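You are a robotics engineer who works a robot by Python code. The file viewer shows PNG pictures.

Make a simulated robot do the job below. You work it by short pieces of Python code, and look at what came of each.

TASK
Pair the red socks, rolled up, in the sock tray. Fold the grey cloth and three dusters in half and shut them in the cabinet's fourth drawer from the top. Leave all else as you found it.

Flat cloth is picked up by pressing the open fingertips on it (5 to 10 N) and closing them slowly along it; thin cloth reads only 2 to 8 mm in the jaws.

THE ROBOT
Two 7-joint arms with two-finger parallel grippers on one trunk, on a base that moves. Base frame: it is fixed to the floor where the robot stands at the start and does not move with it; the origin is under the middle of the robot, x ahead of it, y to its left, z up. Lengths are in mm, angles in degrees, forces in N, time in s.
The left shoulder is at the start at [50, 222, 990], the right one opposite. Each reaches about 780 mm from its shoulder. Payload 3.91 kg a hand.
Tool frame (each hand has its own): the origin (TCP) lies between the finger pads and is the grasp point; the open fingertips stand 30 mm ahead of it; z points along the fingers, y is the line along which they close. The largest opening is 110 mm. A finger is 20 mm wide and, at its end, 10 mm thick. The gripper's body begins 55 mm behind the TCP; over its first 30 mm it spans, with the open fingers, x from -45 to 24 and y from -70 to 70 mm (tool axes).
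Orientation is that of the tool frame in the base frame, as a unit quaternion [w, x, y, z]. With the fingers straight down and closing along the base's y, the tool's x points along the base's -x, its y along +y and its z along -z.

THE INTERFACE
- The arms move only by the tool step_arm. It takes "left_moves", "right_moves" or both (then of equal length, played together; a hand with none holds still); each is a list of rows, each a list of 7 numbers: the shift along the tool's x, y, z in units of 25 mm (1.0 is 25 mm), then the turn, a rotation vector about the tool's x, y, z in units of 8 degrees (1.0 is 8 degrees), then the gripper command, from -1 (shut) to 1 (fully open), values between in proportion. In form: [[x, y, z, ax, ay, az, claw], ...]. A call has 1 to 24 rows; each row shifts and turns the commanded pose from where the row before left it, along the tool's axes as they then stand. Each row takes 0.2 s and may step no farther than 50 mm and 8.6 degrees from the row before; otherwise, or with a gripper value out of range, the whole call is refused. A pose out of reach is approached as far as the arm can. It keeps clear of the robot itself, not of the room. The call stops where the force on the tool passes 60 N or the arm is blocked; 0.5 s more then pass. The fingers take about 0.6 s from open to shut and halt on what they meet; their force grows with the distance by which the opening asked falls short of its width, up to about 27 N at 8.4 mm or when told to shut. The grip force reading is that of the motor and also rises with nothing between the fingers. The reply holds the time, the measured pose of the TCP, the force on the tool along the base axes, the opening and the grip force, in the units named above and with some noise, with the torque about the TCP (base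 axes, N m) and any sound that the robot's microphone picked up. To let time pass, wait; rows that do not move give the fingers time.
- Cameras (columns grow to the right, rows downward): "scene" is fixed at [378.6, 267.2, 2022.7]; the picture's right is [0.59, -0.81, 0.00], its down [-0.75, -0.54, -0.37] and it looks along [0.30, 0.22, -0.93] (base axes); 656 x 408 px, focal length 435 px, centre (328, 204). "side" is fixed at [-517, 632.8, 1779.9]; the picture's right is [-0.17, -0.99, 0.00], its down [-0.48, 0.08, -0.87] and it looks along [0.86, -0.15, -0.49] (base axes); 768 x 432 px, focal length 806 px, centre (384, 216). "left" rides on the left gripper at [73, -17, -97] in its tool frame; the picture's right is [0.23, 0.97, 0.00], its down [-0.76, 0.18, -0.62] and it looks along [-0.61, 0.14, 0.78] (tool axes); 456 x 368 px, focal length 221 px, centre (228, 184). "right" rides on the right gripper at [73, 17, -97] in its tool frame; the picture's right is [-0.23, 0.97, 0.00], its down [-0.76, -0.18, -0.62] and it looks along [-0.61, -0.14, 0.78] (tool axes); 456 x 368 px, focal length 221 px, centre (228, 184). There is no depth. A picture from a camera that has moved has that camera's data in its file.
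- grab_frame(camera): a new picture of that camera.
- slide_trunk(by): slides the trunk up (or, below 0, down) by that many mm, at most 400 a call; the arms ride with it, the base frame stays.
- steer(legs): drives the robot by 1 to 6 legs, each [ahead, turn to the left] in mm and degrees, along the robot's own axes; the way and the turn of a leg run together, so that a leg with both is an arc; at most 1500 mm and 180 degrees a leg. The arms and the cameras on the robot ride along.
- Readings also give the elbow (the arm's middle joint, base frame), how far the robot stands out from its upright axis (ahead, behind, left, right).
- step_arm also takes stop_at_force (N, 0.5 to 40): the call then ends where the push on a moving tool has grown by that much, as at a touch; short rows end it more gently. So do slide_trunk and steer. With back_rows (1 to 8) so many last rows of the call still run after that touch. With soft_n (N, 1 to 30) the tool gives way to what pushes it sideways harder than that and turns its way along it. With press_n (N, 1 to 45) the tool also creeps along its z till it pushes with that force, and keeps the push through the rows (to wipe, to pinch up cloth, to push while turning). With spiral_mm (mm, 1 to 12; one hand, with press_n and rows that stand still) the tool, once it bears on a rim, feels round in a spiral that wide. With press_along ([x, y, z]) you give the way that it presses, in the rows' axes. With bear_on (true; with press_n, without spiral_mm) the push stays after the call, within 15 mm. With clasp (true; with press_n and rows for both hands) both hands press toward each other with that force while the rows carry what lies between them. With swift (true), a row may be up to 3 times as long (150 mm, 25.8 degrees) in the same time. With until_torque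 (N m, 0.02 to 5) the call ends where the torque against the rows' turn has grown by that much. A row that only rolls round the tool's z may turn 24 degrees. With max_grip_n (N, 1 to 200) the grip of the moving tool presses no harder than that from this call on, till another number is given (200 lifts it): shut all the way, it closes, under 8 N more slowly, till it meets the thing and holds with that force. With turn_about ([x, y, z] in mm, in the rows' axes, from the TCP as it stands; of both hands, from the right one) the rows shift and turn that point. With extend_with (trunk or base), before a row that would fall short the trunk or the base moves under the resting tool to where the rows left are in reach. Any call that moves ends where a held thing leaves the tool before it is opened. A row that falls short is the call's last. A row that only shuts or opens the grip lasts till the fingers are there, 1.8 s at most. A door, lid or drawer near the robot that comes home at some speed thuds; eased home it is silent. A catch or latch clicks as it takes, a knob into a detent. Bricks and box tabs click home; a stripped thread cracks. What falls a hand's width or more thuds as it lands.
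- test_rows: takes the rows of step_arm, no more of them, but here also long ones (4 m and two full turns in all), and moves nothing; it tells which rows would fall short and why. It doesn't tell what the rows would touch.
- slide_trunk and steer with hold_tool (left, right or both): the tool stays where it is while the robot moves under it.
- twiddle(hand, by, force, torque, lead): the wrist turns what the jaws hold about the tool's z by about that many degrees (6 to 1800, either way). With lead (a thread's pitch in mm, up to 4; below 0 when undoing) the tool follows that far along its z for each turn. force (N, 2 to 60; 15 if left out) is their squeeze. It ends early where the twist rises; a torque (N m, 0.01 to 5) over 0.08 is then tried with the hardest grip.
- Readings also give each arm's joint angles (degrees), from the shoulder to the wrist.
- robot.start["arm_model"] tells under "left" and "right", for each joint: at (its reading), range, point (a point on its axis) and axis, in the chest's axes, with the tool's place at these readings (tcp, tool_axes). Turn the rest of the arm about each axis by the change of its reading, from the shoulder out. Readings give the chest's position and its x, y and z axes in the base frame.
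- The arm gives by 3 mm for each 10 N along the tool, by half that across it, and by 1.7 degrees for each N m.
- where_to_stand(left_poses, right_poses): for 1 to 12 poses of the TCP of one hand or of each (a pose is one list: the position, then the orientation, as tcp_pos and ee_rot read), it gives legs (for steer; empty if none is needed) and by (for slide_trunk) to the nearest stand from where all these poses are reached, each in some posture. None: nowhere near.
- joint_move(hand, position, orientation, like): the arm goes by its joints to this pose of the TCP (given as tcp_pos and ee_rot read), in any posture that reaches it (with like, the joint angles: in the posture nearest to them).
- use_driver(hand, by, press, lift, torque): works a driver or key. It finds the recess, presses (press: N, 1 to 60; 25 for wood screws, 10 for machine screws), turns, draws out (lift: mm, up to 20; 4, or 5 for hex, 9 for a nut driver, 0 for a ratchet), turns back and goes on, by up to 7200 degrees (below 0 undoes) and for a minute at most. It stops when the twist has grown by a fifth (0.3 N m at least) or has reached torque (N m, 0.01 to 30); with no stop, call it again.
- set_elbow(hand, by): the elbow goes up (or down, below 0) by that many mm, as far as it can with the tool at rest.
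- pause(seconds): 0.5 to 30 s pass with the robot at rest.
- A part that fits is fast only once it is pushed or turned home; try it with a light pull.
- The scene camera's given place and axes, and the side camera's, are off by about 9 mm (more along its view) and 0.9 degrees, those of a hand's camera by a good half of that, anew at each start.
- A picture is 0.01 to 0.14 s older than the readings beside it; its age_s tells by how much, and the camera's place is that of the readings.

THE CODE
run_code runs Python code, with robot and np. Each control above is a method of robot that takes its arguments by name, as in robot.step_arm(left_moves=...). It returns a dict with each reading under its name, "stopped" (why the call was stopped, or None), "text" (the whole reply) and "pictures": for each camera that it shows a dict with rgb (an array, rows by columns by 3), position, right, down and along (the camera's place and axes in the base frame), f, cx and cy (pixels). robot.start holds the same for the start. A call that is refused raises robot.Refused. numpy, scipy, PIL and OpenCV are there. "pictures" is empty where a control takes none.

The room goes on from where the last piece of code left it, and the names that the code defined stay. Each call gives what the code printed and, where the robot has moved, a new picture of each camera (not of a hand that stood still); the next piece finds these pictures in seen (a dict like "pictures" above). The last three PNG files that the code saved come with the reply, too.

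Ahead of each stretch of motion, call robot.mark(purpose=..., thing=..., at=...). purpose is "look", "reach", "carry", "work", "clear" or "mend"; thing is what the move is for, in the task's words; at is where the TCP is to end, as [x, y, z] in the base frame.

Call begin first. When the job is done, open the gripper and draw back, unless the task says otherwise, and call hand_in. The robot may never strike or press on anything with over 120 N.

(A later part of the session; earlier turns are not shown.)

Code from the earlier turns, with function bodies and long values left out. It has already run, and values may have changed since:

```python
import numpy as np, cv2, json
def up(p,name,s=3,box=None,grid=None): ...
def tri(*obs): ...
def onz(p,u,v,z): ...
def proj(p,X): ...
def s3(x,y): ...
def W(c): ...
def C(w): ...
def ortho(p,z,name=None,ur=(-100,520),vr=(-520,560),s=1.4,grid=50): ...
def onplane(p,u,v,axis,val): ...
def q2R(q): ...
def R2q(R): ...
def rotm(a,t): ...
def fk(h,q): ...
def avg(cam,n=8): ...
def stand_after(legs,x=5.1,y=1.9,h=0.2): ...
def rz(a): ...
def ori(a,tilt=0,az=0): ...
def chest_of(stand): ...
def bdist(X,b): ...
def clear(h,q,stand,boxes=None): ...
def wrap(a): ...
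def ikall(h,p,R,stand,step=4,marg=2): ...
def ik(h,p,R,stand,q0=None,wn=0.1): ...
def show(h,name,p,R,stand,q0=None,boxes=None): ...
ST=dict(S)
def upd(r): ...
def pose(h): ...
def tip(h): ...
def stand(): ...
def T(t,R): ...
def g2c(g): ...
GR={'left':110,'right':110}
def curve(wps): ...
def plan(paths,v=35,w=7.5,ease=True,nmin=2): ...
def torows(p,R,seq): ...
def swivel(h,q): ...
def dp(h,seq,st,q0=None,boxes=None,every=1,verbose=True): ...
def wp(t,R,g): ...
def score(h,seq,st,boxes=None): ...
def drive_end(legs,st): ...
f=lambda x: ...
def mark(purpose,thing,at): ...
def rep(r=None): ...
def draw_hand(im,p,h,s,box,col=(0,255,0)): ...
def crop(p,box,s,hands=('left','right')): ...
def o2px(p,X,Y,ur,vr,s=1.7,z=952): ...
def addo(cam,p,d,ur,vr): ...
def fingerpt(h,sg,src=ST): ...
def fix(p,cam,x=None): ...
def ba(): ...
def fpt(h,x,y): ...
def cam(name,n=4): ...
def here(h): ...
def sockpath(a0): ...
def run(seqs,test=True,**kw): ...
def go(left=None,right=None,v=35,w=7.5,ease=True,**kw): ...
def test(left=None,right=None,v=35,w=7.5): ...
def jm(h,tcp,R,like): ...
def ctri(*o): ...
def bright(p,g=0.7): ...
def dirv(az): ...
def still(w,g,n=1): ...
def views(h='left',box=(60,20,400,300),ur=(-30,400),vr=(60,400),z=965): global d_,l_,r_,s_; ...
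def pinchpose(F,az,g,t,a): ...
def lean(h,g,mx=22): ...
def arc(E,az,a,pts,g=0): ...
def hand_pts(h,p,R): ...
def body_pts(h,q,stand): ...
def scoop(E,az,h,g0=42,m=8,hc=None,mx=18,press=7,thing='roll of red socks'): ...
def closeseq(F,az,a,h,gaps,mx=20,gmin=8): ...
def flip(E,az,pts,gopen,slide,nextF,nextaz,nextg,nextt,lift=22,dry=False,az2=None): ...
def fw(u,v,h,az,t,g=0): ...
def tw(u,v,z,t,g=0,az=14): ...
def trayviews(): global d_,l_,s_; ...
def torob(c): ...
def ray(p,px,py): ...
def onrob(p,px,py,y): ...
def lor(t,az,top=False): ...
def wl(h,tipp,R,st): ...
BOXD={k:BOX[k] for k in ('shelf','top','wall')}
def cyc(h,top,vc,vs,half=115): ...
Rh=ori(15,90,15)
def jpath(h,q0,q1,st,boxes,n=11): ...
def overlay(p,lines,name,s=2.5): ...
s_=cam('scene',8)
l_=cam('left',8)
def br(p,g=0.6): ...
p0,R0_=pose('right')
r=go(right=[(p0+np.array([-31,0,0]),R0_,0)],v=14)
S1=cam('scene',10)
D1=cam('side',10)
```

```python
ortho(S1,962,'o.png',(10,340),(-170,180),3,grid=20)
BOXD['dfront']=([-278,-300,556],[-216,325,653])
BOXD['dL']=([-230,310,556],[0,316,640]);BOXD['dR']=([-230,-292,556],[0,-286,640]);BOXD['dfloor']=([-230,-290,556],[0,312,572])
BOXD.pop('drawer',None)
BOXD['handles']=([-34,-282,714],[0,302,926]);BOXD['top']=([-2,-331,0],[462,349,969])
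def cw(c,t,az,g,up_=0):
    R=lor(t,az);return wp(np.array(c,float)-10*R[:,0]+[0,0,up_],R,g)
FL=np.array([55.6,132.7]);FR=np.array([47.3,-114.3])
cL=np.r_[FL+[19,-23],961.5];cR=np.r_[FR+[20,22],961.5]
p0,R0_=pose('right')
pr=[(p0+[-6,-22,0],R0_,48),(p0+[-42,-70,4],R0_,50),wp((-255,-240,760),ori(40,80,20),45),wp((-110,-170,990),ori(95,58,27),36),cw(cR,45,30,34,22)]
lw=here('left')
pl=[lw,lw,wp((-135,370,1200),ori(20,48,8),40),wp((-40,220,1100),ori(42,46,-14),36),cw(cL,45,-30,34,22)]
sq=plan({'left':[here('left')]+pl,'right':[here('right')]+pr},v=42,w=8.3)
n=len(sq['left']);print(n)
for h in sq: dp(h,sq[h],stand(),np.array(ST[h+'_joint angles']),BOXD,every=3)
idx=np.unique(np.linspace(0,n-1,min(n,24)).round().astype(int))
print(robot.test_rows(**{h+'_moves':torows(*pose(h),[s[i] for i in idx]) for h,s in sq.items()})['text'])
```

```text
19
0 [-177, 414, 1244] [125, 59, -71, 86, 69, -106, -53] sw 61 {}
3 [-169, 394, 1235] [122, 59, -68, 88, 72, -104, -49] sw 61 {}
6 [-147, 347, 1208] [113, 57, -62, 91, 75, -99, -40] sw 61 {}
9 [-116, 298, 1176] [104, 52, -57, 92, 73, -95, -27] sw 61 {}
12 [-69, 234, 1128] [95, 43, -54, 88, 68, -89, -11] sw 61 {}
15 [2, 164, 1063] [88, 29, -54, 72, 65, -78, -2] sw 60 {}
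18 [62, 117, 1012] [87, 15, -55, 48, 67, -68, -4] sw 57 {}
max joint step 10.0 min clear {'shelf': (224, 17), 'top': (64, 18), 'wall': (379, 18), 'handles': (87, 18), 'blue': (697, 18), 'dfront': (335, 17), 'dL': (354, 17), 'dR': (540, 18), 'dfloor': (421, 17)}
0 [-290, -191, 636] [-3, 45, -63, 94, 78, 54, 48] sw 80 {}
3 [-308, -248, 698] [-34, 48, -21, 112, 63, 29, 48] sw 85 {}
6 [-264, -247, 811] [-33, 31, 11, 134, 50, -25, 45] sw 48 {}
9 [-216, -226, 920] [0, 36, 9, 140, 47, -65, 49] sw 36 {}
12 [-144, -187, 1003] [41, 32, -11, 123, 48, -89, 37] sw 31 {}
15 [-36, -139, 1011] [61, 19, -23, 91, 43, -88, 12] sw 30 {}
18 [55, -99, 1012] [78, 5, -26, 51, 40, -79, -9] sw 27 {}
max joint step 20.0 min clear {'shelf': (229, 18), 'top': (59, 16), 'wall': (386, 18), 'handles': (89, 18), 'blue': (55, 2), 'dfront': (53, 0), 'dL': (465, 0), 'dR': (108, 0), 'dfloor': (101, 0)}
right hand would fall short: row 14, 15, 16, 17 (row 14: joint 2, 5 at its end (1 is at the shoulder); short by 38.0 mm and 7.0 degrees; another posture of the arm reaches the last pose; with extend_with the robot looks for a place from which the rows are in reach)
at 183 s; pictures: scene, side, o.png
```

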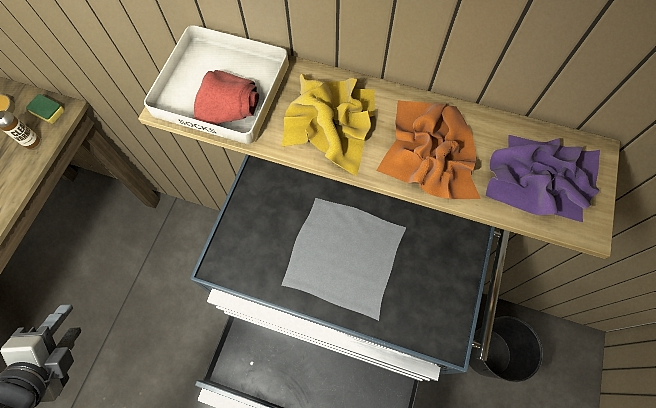

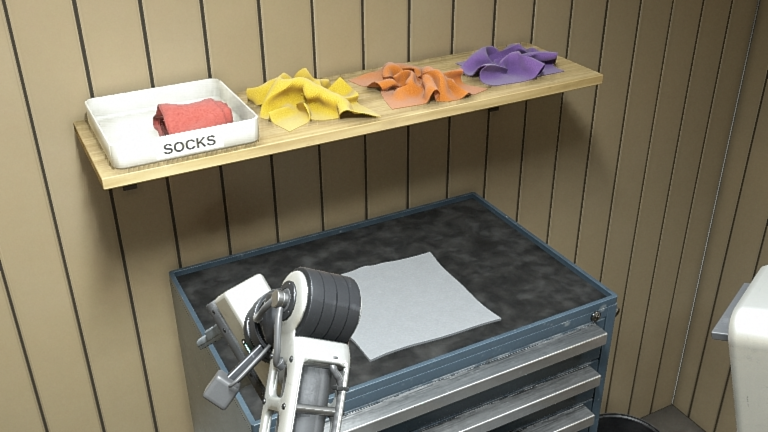

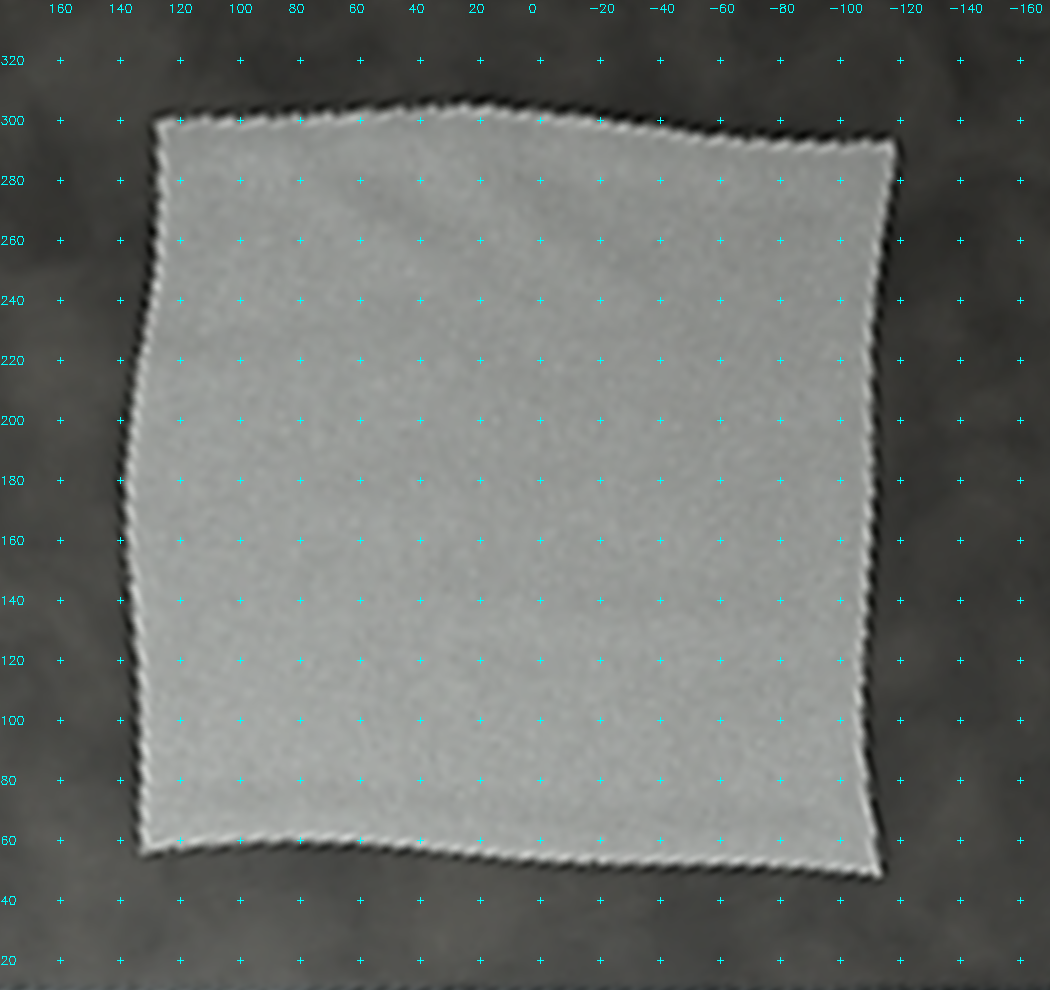

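```python
pr=[(p0+[-6,-22,0],R0_,48),(p0+[-42,-66,4],R0_,50),wp((-262,-232,735),ori(28,84,18),45),wp((-120,-205,850),ori(68,68,22),40),wp((-55,-150,1005),ori(102,53,27),36),cw(cR,45,30,34,22)]
pl=[lw,lw,wp((-148,400,1215),ori(17,48,11),40),wp((-100,310,1160),ori(28,47,0),38),wp((-30,205,1085),ori(44,46,-16),36),cw(cL,45,-30,34,22)]
sq=plan({'left':[here('left')]+pl,'right':[here('right')]+pr},v=40,w=8)
n=len(sq['left']);print(n)
dp('right',sq['right'],stand(),np.array(ST['right_joint angles']),BOXD,every=2)
print([ (s[0]+30*s[1][:,2]).round().astype(int).tolist()+[round(s[2])] for s in sq['right'][:7]])
def trows(sq):
    n=len(next(iter(sq.values())));idx=np.unique(np.linspace(0,n-1,min(n,24)).round().astype(int))
    print(n,'rows:',robot.test_rows(**{h+'_moves':torows(*pose(h),[s[i] for i in idx]) for h,s in sq.items()})['text'])
trows(sq)
```

```text
21
0 [-289, -190, 636] [-2, 45, -63, 94, 78, 54, 48] sw 79 {}
2 [-321, -237, 657] [-25, 47, -37, 101, 63, 45, 56] sw 92 {}
4 [-295, -241, 728] [-37, 44, -12, 119, 68, 19, 43] sw 74 {}
6 [-245, -237, 783] [-27, 20, 8, 127, 55, -25, 36] sw 34 {}
8 [-188, -227, 822] [-9, 22, 5, 126, 40, -44, 41] sw 27 {}
10 [-140, -213, 871] [9, 22, 0, 123, 36, -63, 36] sw 23 {}
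12 [-116, -196, 941] [29, 21, -4, 119, 37, -82, 30] sw 20 {}
14 [-93, -173, 1010] [48, 18, -9, 110, 38, -96, 22] sw 19 {}
16 [-48, -145, 1023] [59, 12, -13, 94, 35, -97, 9] sw 18 {}
18 [10, -118, 1019] [68, 6, -15, 73, 31, -91, -4] sw 16 {}
20 [55, -99, 1012] [76, 1, -15, 51, 29, -82, -13] sw 15 {}
max joint step 25.0 min clear {'shelf': (229, 20), 'top': (64, 20), 'wall': (386, 20), 'handles': (89, 20), 'blue': (57, 2), 'dfront': (53, 0), 'dL': (464, 0), 'dR': (108, 0), 'dfloor': (101, 0)}
[[-260, -182, 636, 48], [-283, -212, 637, 49], [-292, -230, 657, 49], [-280, -232, 692, 47], [-267, -232, 726, 46], [-246, -231, 755, 44], [-218, -227, 777, 43]]
21 rows: right hand would fall short: row 12, 13, 14, 15, 16 (row 12: joint 3, 5 at its end (1 is at the shoulder); short by 37.0 mm and 7.0 degrees; another posture of the arm reaches the last pose; with extend_with the robot looks for a place from which the rows are in reach)
at 183 s; pictures: scene, side
```

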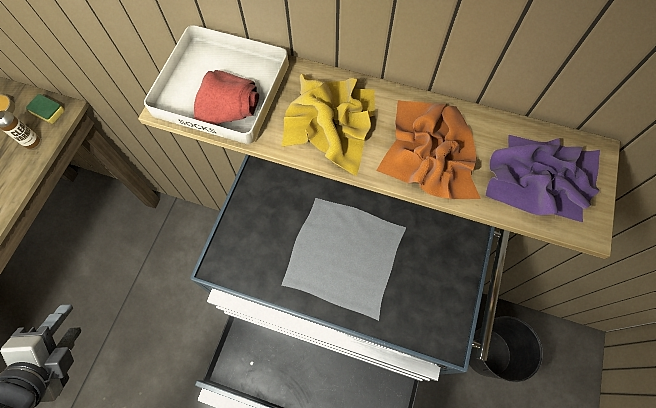

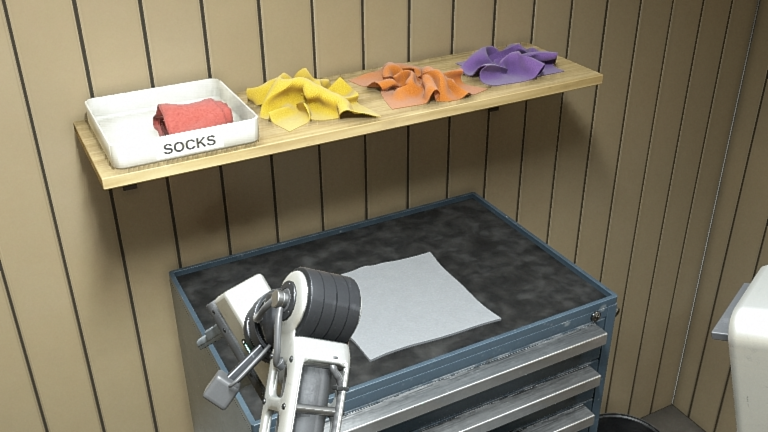

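```python
st=stand()
A1=wp((-275,-232,720),ori(20,88,17),40)
qa=ik('right',A1[0],A1[1],st,np.array([-10,50,-50,115,80,50,45]));print(qa.round())
for tp in [(-110,-175,1040),(-70,-160,1050)]:
    B1=wp(tp,lor(45,30),40)
    qb=ik('right',B1[0],B1[1],st,np.array([65,35,-45,110,65,-85,25]));print(qb.round())
    jpath('right',qa,qb,st,BOXD,9)
```

```text
[-17.  63. -47. 116.  83.  47.  43.]
[ 72.  41. -33. 106.  69. -94.  18.]
0.0 [-275, -232, 720] [1.0, 0.3, -0.0] el [-625, -480, 902] {'blue': 46, 'dfront': 66}
0.1 [-225, -187, 742] [0.9, 0.5, -0.0] el [-597, -472, 887] {'blue': 40, 'dfront': 29, 'dR': 64}
0.2 [-183, -152, 771] [0.8, 0.6, -0.1] el [-565, -465, 878] {'blue': 39, 'dfront': 51}
0.4 [-151, -127, 804] [0.7, 0.7, -0.2] el [-530, -457, 876] {'blue': 45}
0.5 [-125, -114, 841] [0.6, 0.7, -0.3] el [-494, -448, 882] {'blue': 56}
0.6 [-107, -114, 883] [0.6, 0.7, -0.4] el [-458, -439, 897] {'handles': 62, 'blue': 72}
0.8 [-97, -125, 930] [0.6, 0.6, -0.5] el [-424, -429, 920] {'handles': 73}
0.9 [-97, -146, 983] [0.6, 0.5, -0.6] el [-395, -419, 951] {}
1.0 [-110, -175, 1040] [0.6, 0.4, -0.7] el [-372, -409, 989] {}
[ 77.  36. -37.  96.  66. -92.  14.]
0.0 [-275, -232, 720] [1.0, 0.3, -0.0] el [-625, -480, 902] {'blue': 46, 'dfront': 66}
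0.1 [-221, -190, 737] [0.9, 0.5, -0.0] el [-596, -470, 884] {'blue': 39, 'dfront': 23, 'dR': 59}
0.2 [-174, -156, 761] [0.8, 0.6, -0.1] el [-561, -460, 872] {'blue': 40, 'dfront': 42, 'dR': 79}
0.4 [-134, -132, 792] [0.7, 0.7, -0.2] el [-522, -450, 870] {'blue': 48}
0.5 [-100, -118, 829] [0.7, 0.7, -0.3] el [-481, -438, 877] {'handles': 69, 'blue': 61}
0.6 [-75, -115, 874] [0.6, 0.7, -0.4] el [-441, -425, 894] {'top': 66, 'handles': 34}
0.8 [-59, -123, 926] [0.6, 0.6, -0.5] el [-404, -412, 922] {'top': 48, 'handles': 45}
0.9 [-57, -138, 986] [0.6, 0.5, -0.6] el [-373, -399, 959] {}
1.0 [-70, -160, 1050] [0.6, 0.4, -0.7] el [-350, -384, 1003] {}
at 183 s; pictures: none, as the robot has not moved
```

```python
A1=wp((-275,-230,735),ori(20,88,17),36)
mark('clear','fourth drawer',A1[0])
r=go(right=[(p0+[-6,-22,0],R0_,48),(p0+[-40,-62,4],R0_,50),A1],v=32)
if r and not r['stopped']:
    B1=wp((-100,-170,1035),lor(45,30),36)
    qa=np.array(ST['right_joint angles']);qb=ik('right',B1[0],B1[1],stand(),np.array([65,35,-45,110,65,-85,25]))
    jpath('right',qa,qb,stand(),BOXD,9)
```

```text
stopped: None | t 184.8 | sound None
["right joints allow a turn about the tool's z of: [130.0, -210.0]"]
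l tip [-155.9, 422.1, 1224.3] z [0.69, 0.27, -0.67] y [0.62, 0.24, 0.74] F [-1.1, -0.4, 3.5] gap 40.8 0.0 q [125, 58, -70, 86, 69, -107, -53] el [-457, 468, 1148]
r tip [-274.8, -231.5, 733.7] z [0.95, 0.3, -0.04] y [0.02, 0.06, 1.0] F [1.5, 0.6, -2.3] gap 35.7 0.1 q [4, 71, -72, 119, 91, 57, 41] el [-580, -495, 930]
stand [-645.0, 2.2, -0.1, 1044.5]
0.0 [-275, -231, 733] [1.0, 0.3, -0.0] el [-581, -495, 930] {'blue': 58, 'dfront': 68}
0.1 [-228, -176, 757] [0.9, 0.5, -0.0] el [-559, -487, 916] {'blue': 54, 'dfront': 41, 'dR': 75}
0.2 [-191, -133, 785] [0.8, 0.7, -0.1] el [-533, -478, 908] {'blue': 52, 'dfront': 63}
0.4 [-160, -104, 815] [0.7, 0.7, -0.1] el [-504, -467, 905] {'blue': 56}
0.5 [-133, -92, 849] [0.6, 0.8, -0.3] el [-474, -456, 908] {'blue': 66}
0.6 [-111, -94, 887] [0.6, 0.7, -0.4] el [-444, -444, 918] {'handles': 60}
0.8 [-95, -110, 931] [0.6, 0.6, -0.5] el [-415, -431, 935] {'top': 78, 'handles': 74}
0.9 [-91, -137, 981] [0.6, 0.5, -0.6] el [-389, -417, 958] {}
1.0 [-100, -170, 1035] [0.6, 0.4, -0.7] el [-367, -403, 986] {}
at 185 s; pictures: scene, right, side
```

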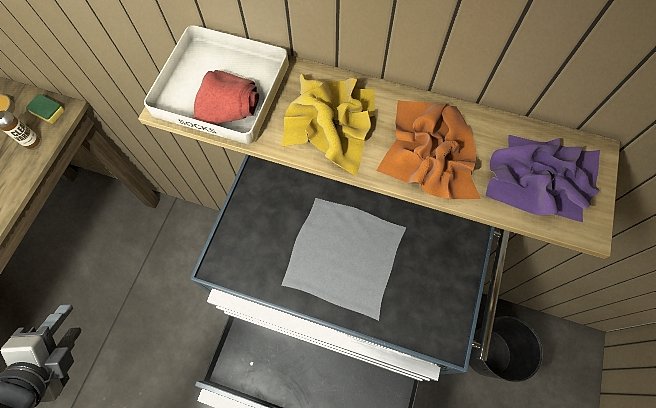

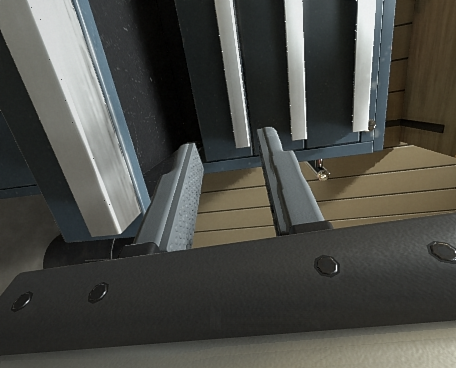

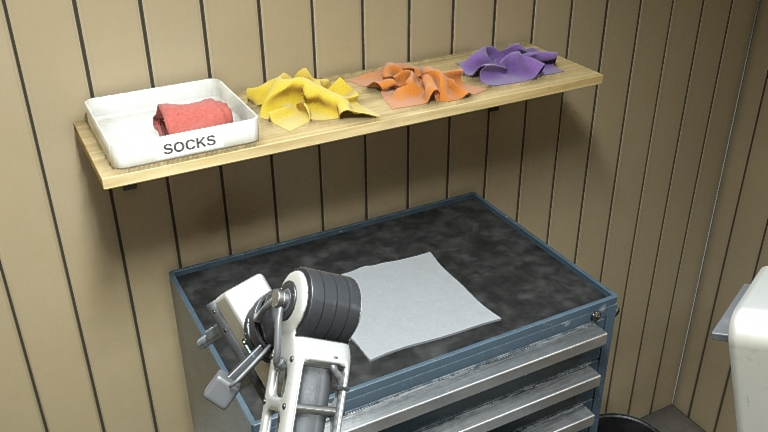

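```python
rD=cam('right',4)
mark('reach','grey cloth',cw(cR,45,30,34)[0])
r=jm('right',B1[0],B1[1],qb)
if not r['stopped']:
    rw=here('right');eR=cw(cR,45,30,34,20)
    r=go(left=[wp((-40,220,1100),ori(42,46,-14),36),cw(cL,45,-30,34,20)],right=[((rw[0]*.45+eR[0]*.55)+[0,0,8],eR[1],35),eR],v=42,w=8.3)
    l_=cam('left',4);r_=cam('right',4);s_=cam('scene',4)
    up(l_,'l.png',2);up(r_,'r.png',2);ortho(s_,962,'o.png',(-100,340),(-220,230),2.2,grid=20)
```

```text
stopped: None | t 188.3 | sound None
l tip [-156.0, 422.2, 1224.3] z [0.69, 0.27, -0.67] y [0.62, 0.24, 0.74] F [-1.8, -0.8, 3.0] gap 40.8 0.1 q [125, 58, -70, 86, 68, -107, -53] el [-457, 467, 1148]
r tip [-100.6, -169.7, 1035.7] z [0.61, 0.35, -0.71] y [-0.5, 0.87, 0.0] F [3.7, 0.1, 1.3] gap 35.7 0.1 q [90, 52, -61, 104, 80, -77, 23] el [-397, -443, 1054]
stand [-645.0, 2.2, -0.1, 1044.0]
stopped: None | t 191.8 | sound None
["left joints allow a turn about the tool's z of: [170.0, -180.0]", "right joints allow a turn about the tool's z of: [170.0, -170.0]"]
l tip [80.6, 104.8, 989.2] z [0.61, -0.36, -0.71] y [0.5, 0.86, -0.0] F [0.0, -1.5, 2.1] gap 34.7 0.0 q [91, 18, -66, 48, 76, -63, -2] el [-305, 296, 1060]
r tip [73.3, -88.8, 988.4] z [0.62, 0.35, -0.71] y [-0.5, 0.87, -0.01] F [1.2, 0.5, 1.0] gap 35.7 0.0 q [90, 17, -65, 52, 73, -64, 2] el [-306, -292, 1054]
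stand [-645.0, 2.1, -0.1, 1045.4]
at 192 s; pictures: scene, right, left, side, l.png, r.png, o.png
```

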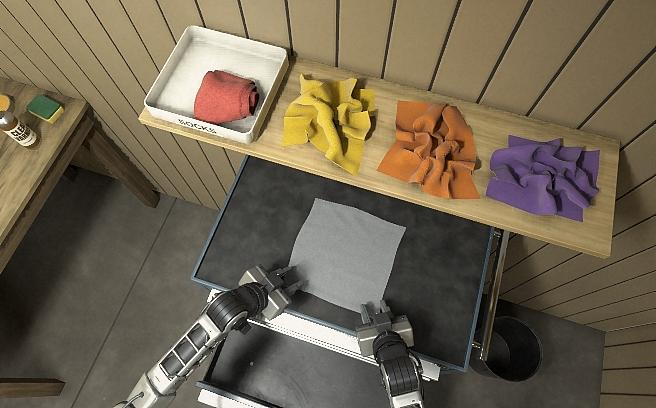

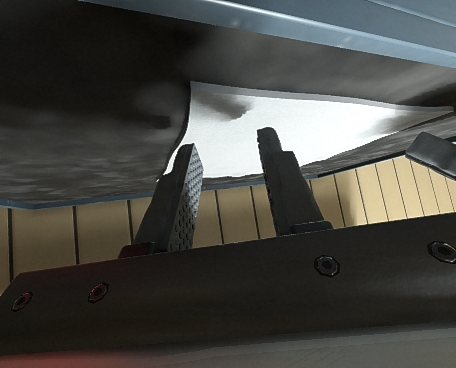

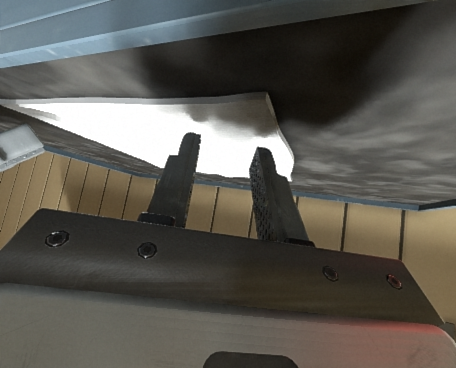

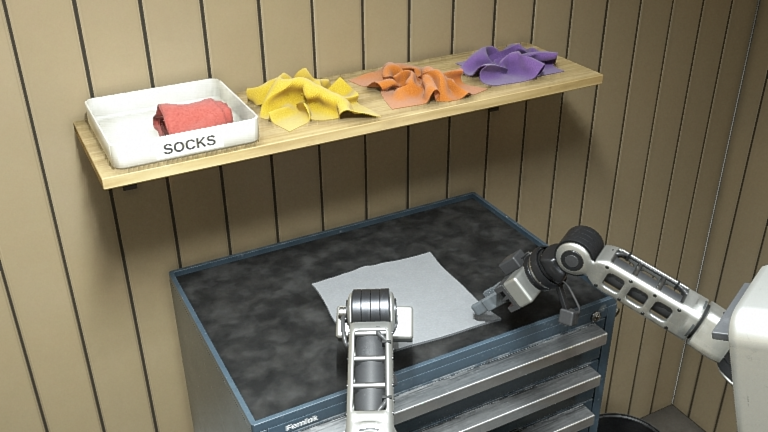

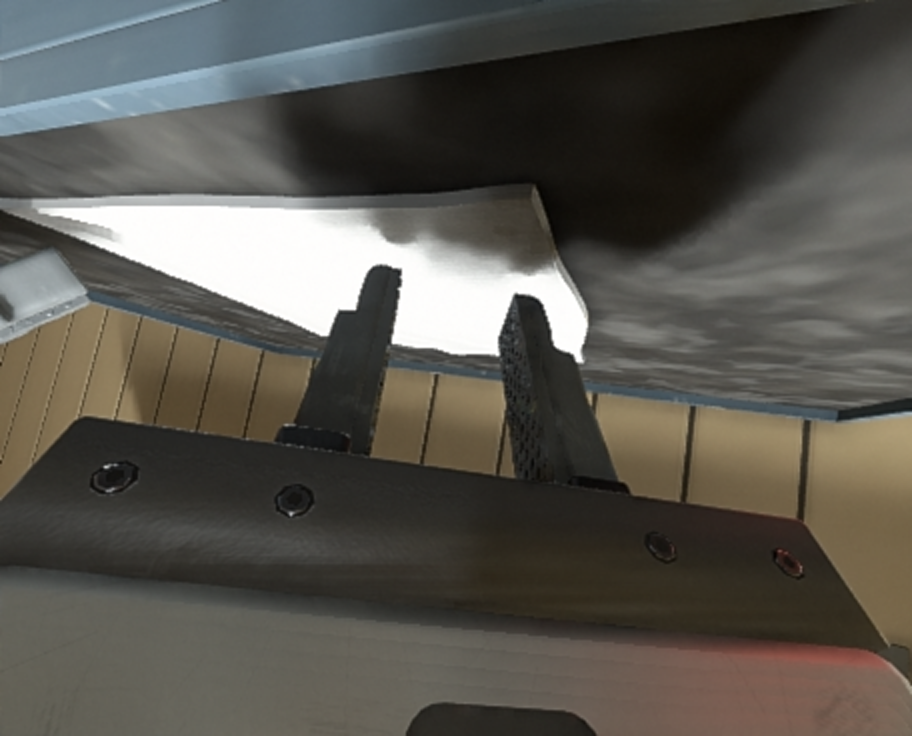

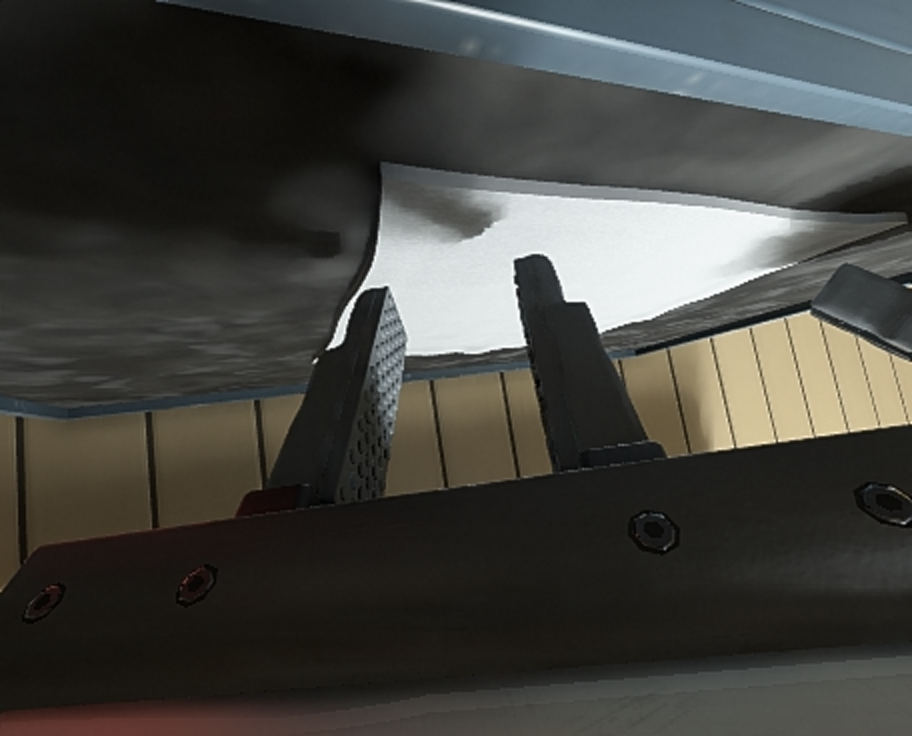

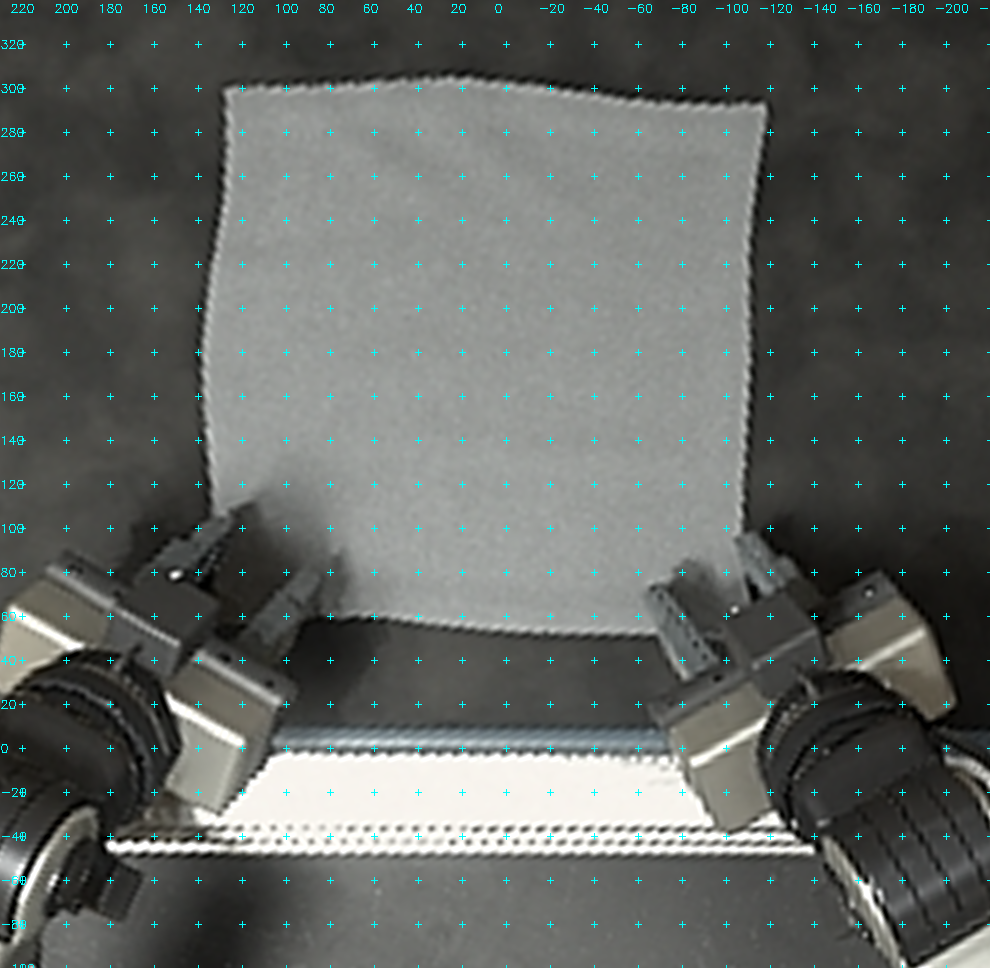

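```python
print(ctri((l_,267,92.5),(S1,281.3,285.3)),ctri((r_,190.7,81.5),(S1,378.5,320.3)), C(onz(l_,267,92.5,959.5)).round(1),C(onz(r_,190.7,81.5,959.5)).round(1))
cL=np.r_[FL+[22,-23],962];cR=np.r_[FR+[22,23],962]
def pinch2(cs,t,azs,g=34,press=7,thing='grey cloth',nst=4):
    E={h:cw(cs[h],t[h] if isinstance(t,dict) else t,azs[h],g,1.0) for h in cs}
    h0=next(iter(cs));mark('reach',thing,E[h0][0])
    r=run(plan({h:[here(h),E[h]] for h in cs},v=12))
    if r is None or r['stopped']: return r
    R=E[h0][1];pa=[float(x) for x in R.T@np.array([0,0,-1.])]
    gaps=[g]*nst+[x for x in np.arange(g-6,9,-6)]+[0,0]
    rows={h+'_moves':[[0,0,0,0,0,0,g2c(x)] for x in gaps] for h in cs}
    r=robot.step_arm(**rows,press_n=press,press_along=pa)
    for h in cs: GR[h]=0
    rep(r);return r
r=pinch2({'left':cL,'right':cR},45,{'left':-33,'right':33})
l_=cam('left',4);r_=cam('right',4);s_=cam('scene',4)
up(l_,'l.png',4,box=(130,60,350,250));up(r_,'r.png',4,box=(110,60,330,250));ortho(s_,962,'o.png',(-20,340),(-220,230),2.2,grid=20)
```

```text
(array([ 56., 132., 963.]), [0.8, 0.8]) (array([  50., -113.,  960.]), [0.1, 0.1]) [ 60.6 130.4 959.5] [  51.1 -112.3  959.5]
stopped: None | t 193.9 | sound None
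["left joints allow a turn about the tool's z of: [160.0, -180.0]", "right joints allow a turn about the tool's z of: [180.0, -160.0]"]
l tip [83.5, 106.0, 970.5] z [0.6, -0.38, -0.71] y [0.54, 0.84, 0.0] F [-0.0, -1.4, 4.0] gap 32.0 0.2 q [89, 17, -65, 46, 77, -62, -7] el [-305, 296, 1049]
r tip [75.8, -87.5, 970.5] z [0.59, 0.39, -0.7] y [-0.55, 0.84, 0.0] F [2.5, 0.0, 2.4] gap 32.6 0.1 q [88, 17, -64, 50, 75, -63, -5] el [-305, -291, 1044]
stand [-645.2, 2.2, -0.1, 1045.4]
stopped: None | t 197.9 | sound None
["left joints allow a turn about the tool's z of: [160.0, -180.0]", "right joints allow a turn about the tool's z of: [180.0, -160.0]"]
l tip [82.3, 103.2, 970.0] z [0.6, -0.39, -0.7] y [0.55, 0.84, -0.0] F [1.2, -4.8, 7.3] gap 3.4 27.8 q [89, 18, -65, 47, 77, -61, -7] el [-305, 296, 1047]
r tip [74.8, -84.7, 969.7] z [0.6, 0.4, -0.7] y [-0.55, 0.84, 0.01] F [2.9, 3.8, 7.7] gap 4.8 16.5 q [87, 17, -64, 50, 75, -62, -4] el [-306, -292, 1041]
stand [-645.9, 2.1, -0.1, 1045.4]
at 198 s; pictures: scene, right, left, side, l.png, r.png, o.png
```

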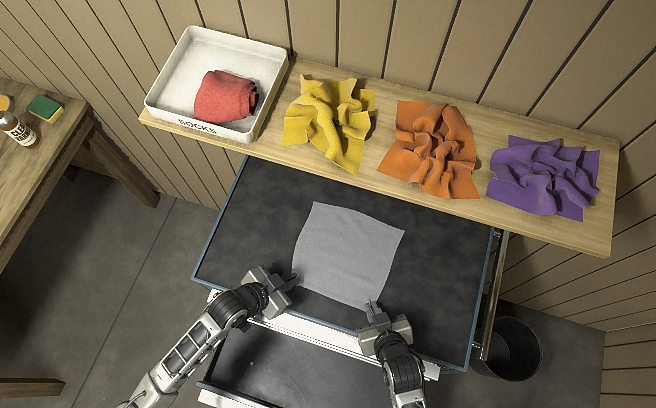

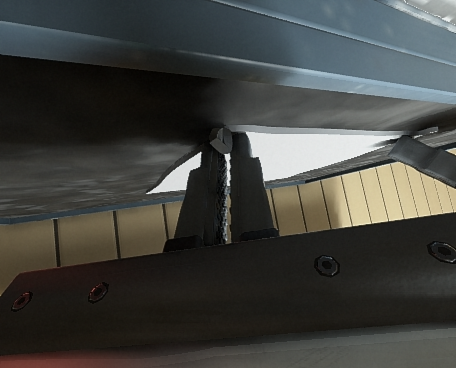

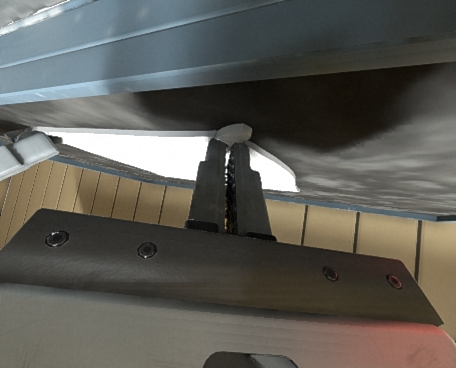

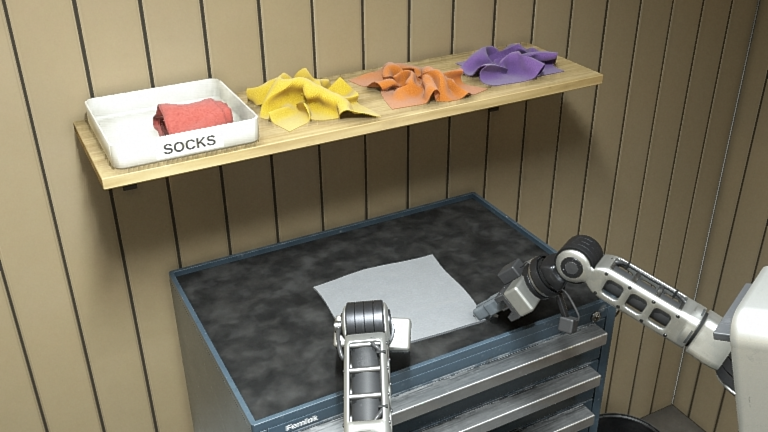

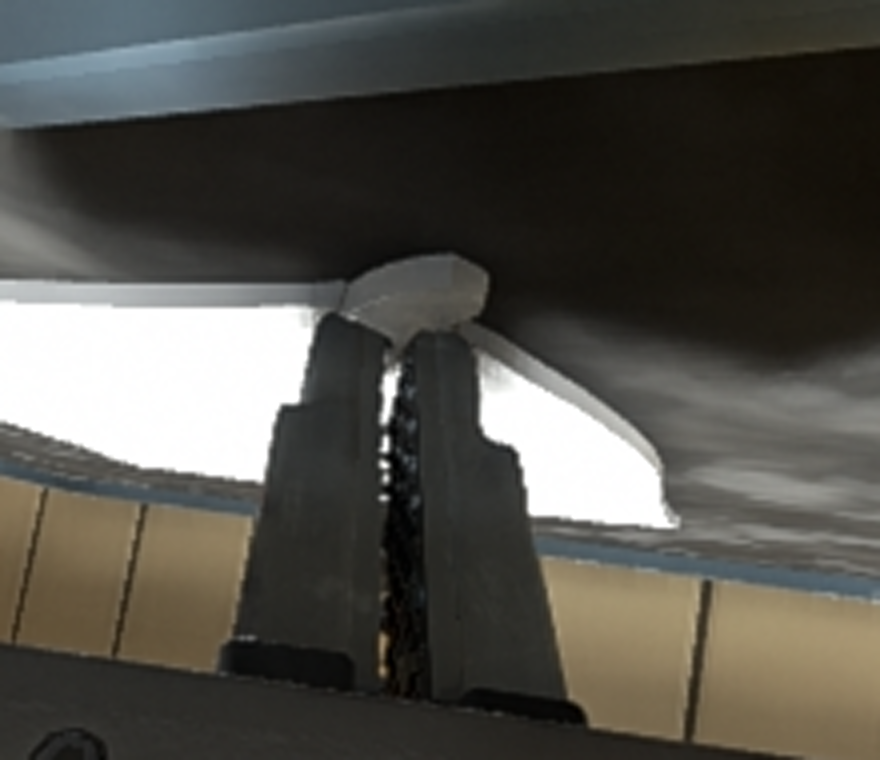

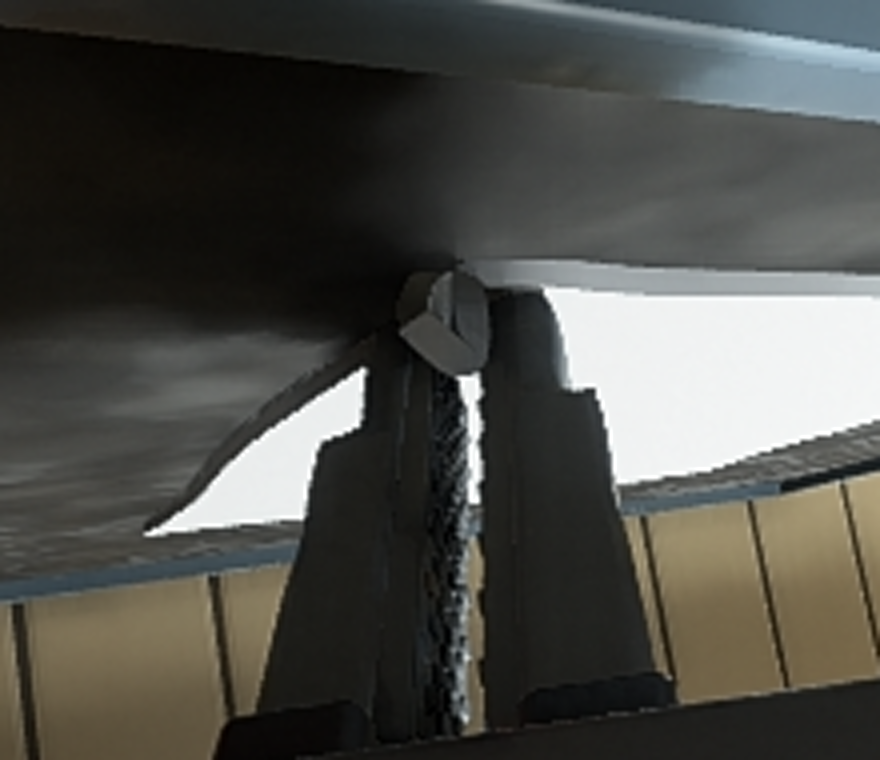

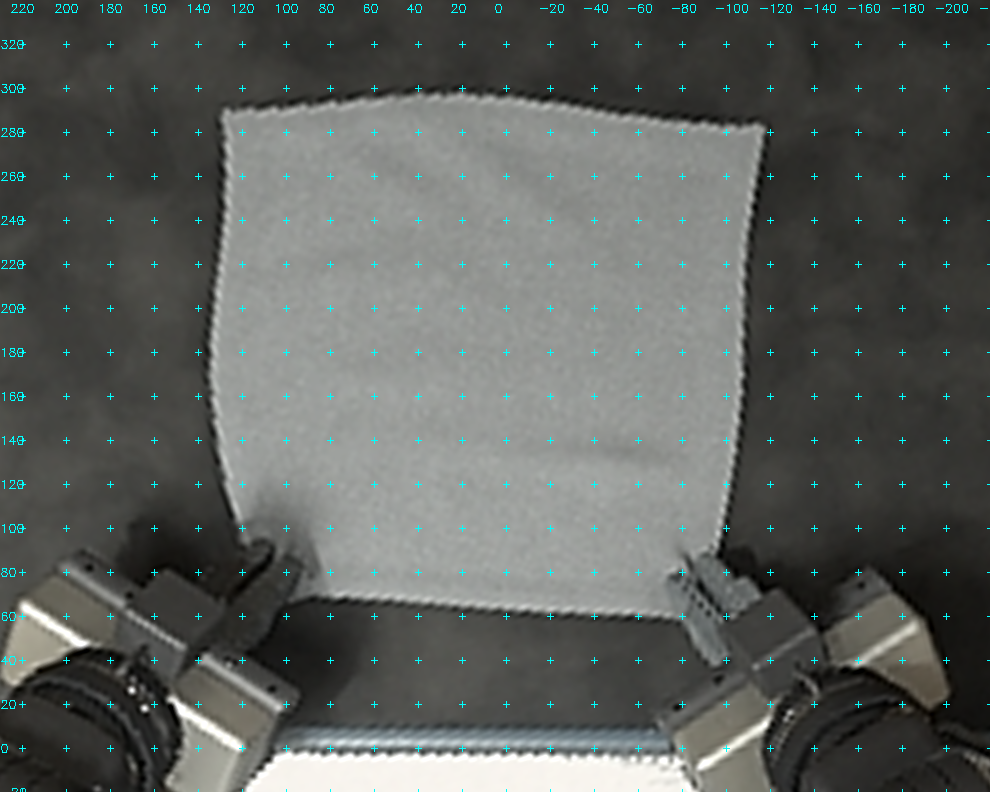

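```python
def gw(gp,t,az,g=0):
    R=lor(t,az);return wp(np.array(gp,float)-8*R[:,0],R,g)
def gpt(h):
    p,R=pose(h);return p+30*R[:,2]+8*R[:,0]
def both(L,half,g=0):
    """L: list of (u,vc,z,lean,yaw[,half])"""
    o={'left':[],'right':[]}
    for x in L:
        hf=x[5] if len(x)>5 else half
        o['left'].append(gw((x[0],x[1]+hf,x[2]),x[3],-x[4],g));o['right'].append(gw((x[0],x[1]-hf,x[2]),x[3],x[4],g))
    return o
print(gpt('left'),gpt('right'))
mark('carry','grey cloth',(-190,155,820))
r=go(**both([(72,10,1010,45,33),(55,14,1120,44,33),(0,30,1222,42,33)],94.5),v=30)
s_=cam('scene',3);d_=cam('side',3);up(d_,'d.png',3,box=(280,100,620,400));up(s_,'s.png',3,box=(200,200,450,408))
```

```text
[ 77.59075674 106.29987754 964.2919707 ] [ 70.08626279 -87.68584659 963.98603995]
NOT RUN 0 11 left hand would fall short: row 9 (row 9: the arm is stretched; short by 19.0 mm and 0.0 degrees; the last pose is in reach with the trunk moved by 100.0 mm; with extend_with the robot looks for a place from which the rows are in reach)
right hand would fall short: row 7, 8, 10 (row 7: the arm is stretched; short by 5.0 mm and 0.0 degrees; the last pose is in reach with the trunk moved by 150.0 mm; with extend_with the robot looks for a place from which the rows are in reach)
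at 198 s; pictures: scene, side, d.png, s.png
```

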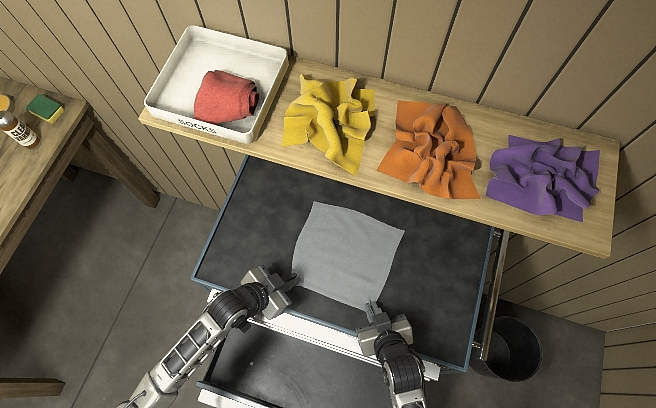

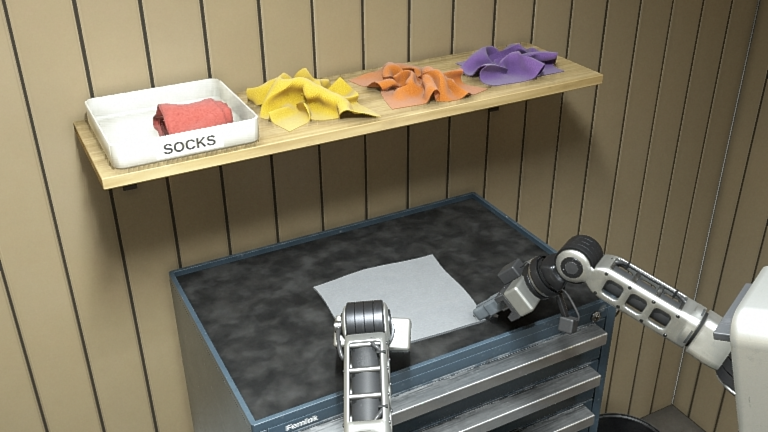

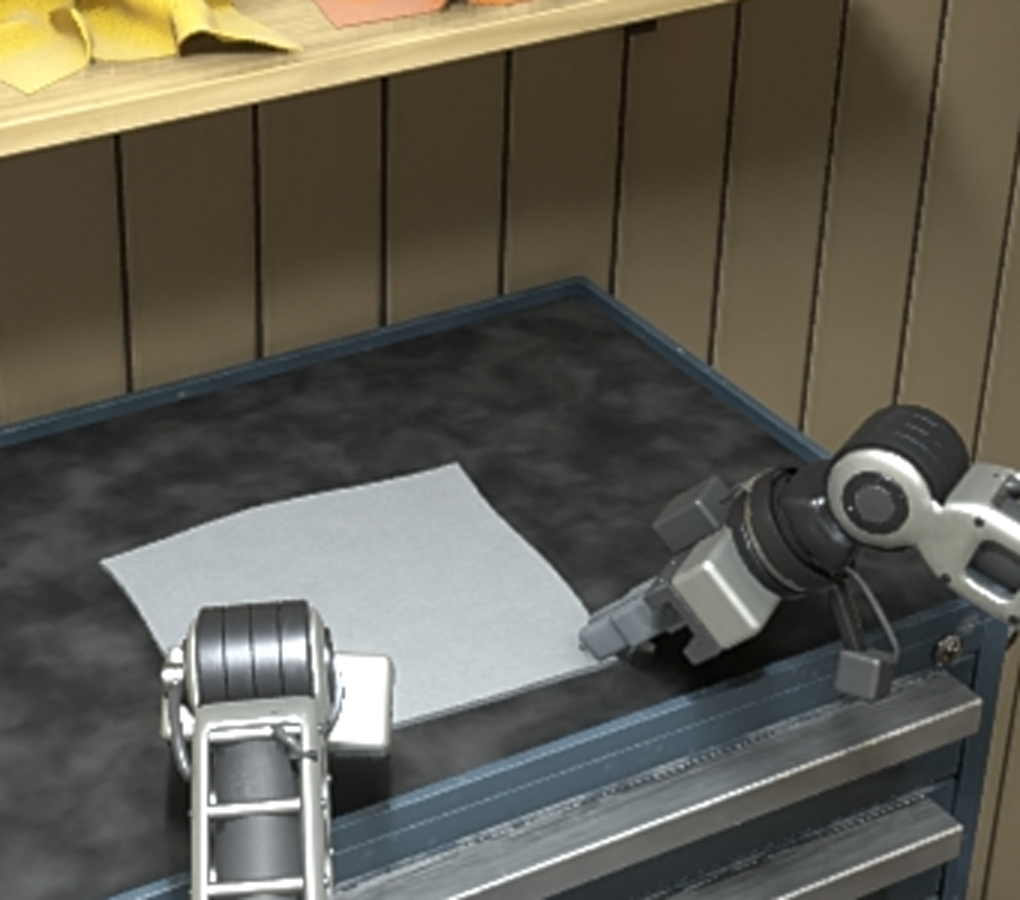

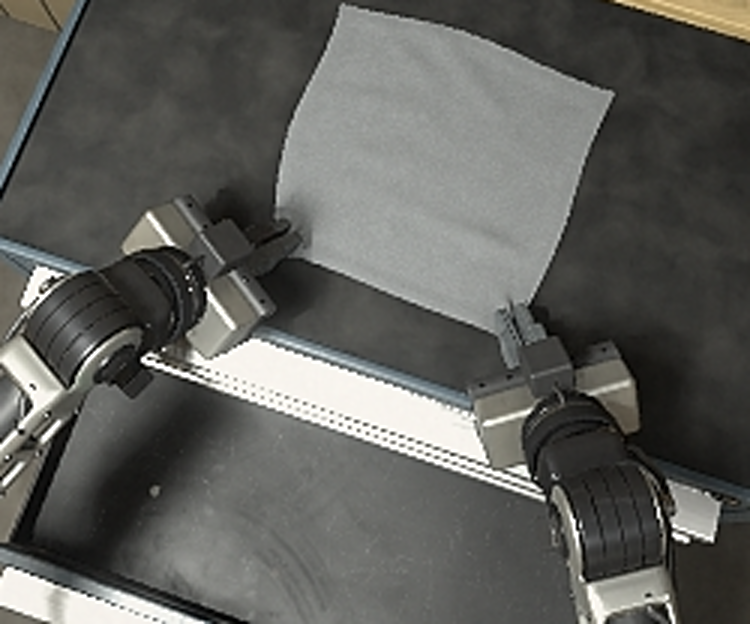

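```python
r=go(**both([(68,10,1010,47,33),(38,14,1110,52,32),(-22,30,1208,55,30)],94.5),v=30)
s_=cam('scene',3);d_=cam('side',3);up(d_,'d.png',3,box=(280,100,620,400));up(s_,'s.png',3,box=(200,200,450,408))
```

```text
stopped: None | t 200.4 | sound None
["left joints allow a turn about the tool's z of: [180.0, -160.0]", "right joints allow a turn about the tool's z of: [160.0, -180.0]"]
l tip [-15.0, 122.5, 1211.9] z [0.7, -0.4, -0.59] y [0.5, 0.87, 0.0] F [0.5, -3.3, 2.1] gap 3.1 26.3 q [109, 26, -58, 64, 78, -80, 9] el [-337, 339, 1144]
r tip [-14.0, -62.4, 1209.5] z [0.7, 0.4, -0.59] y [-0.5, 0.87, -0.0] F [2.9, 2.6, -1.1] gap 4.4 16.3 q [109, 18, -58, 62, 74, -80, 14] el [-327, -298, 1147]
stand [-644.9, 2.2, -0.1, 1044.9]
at 203 s; pictures: scene, right, left, side, d.png, s.png
```

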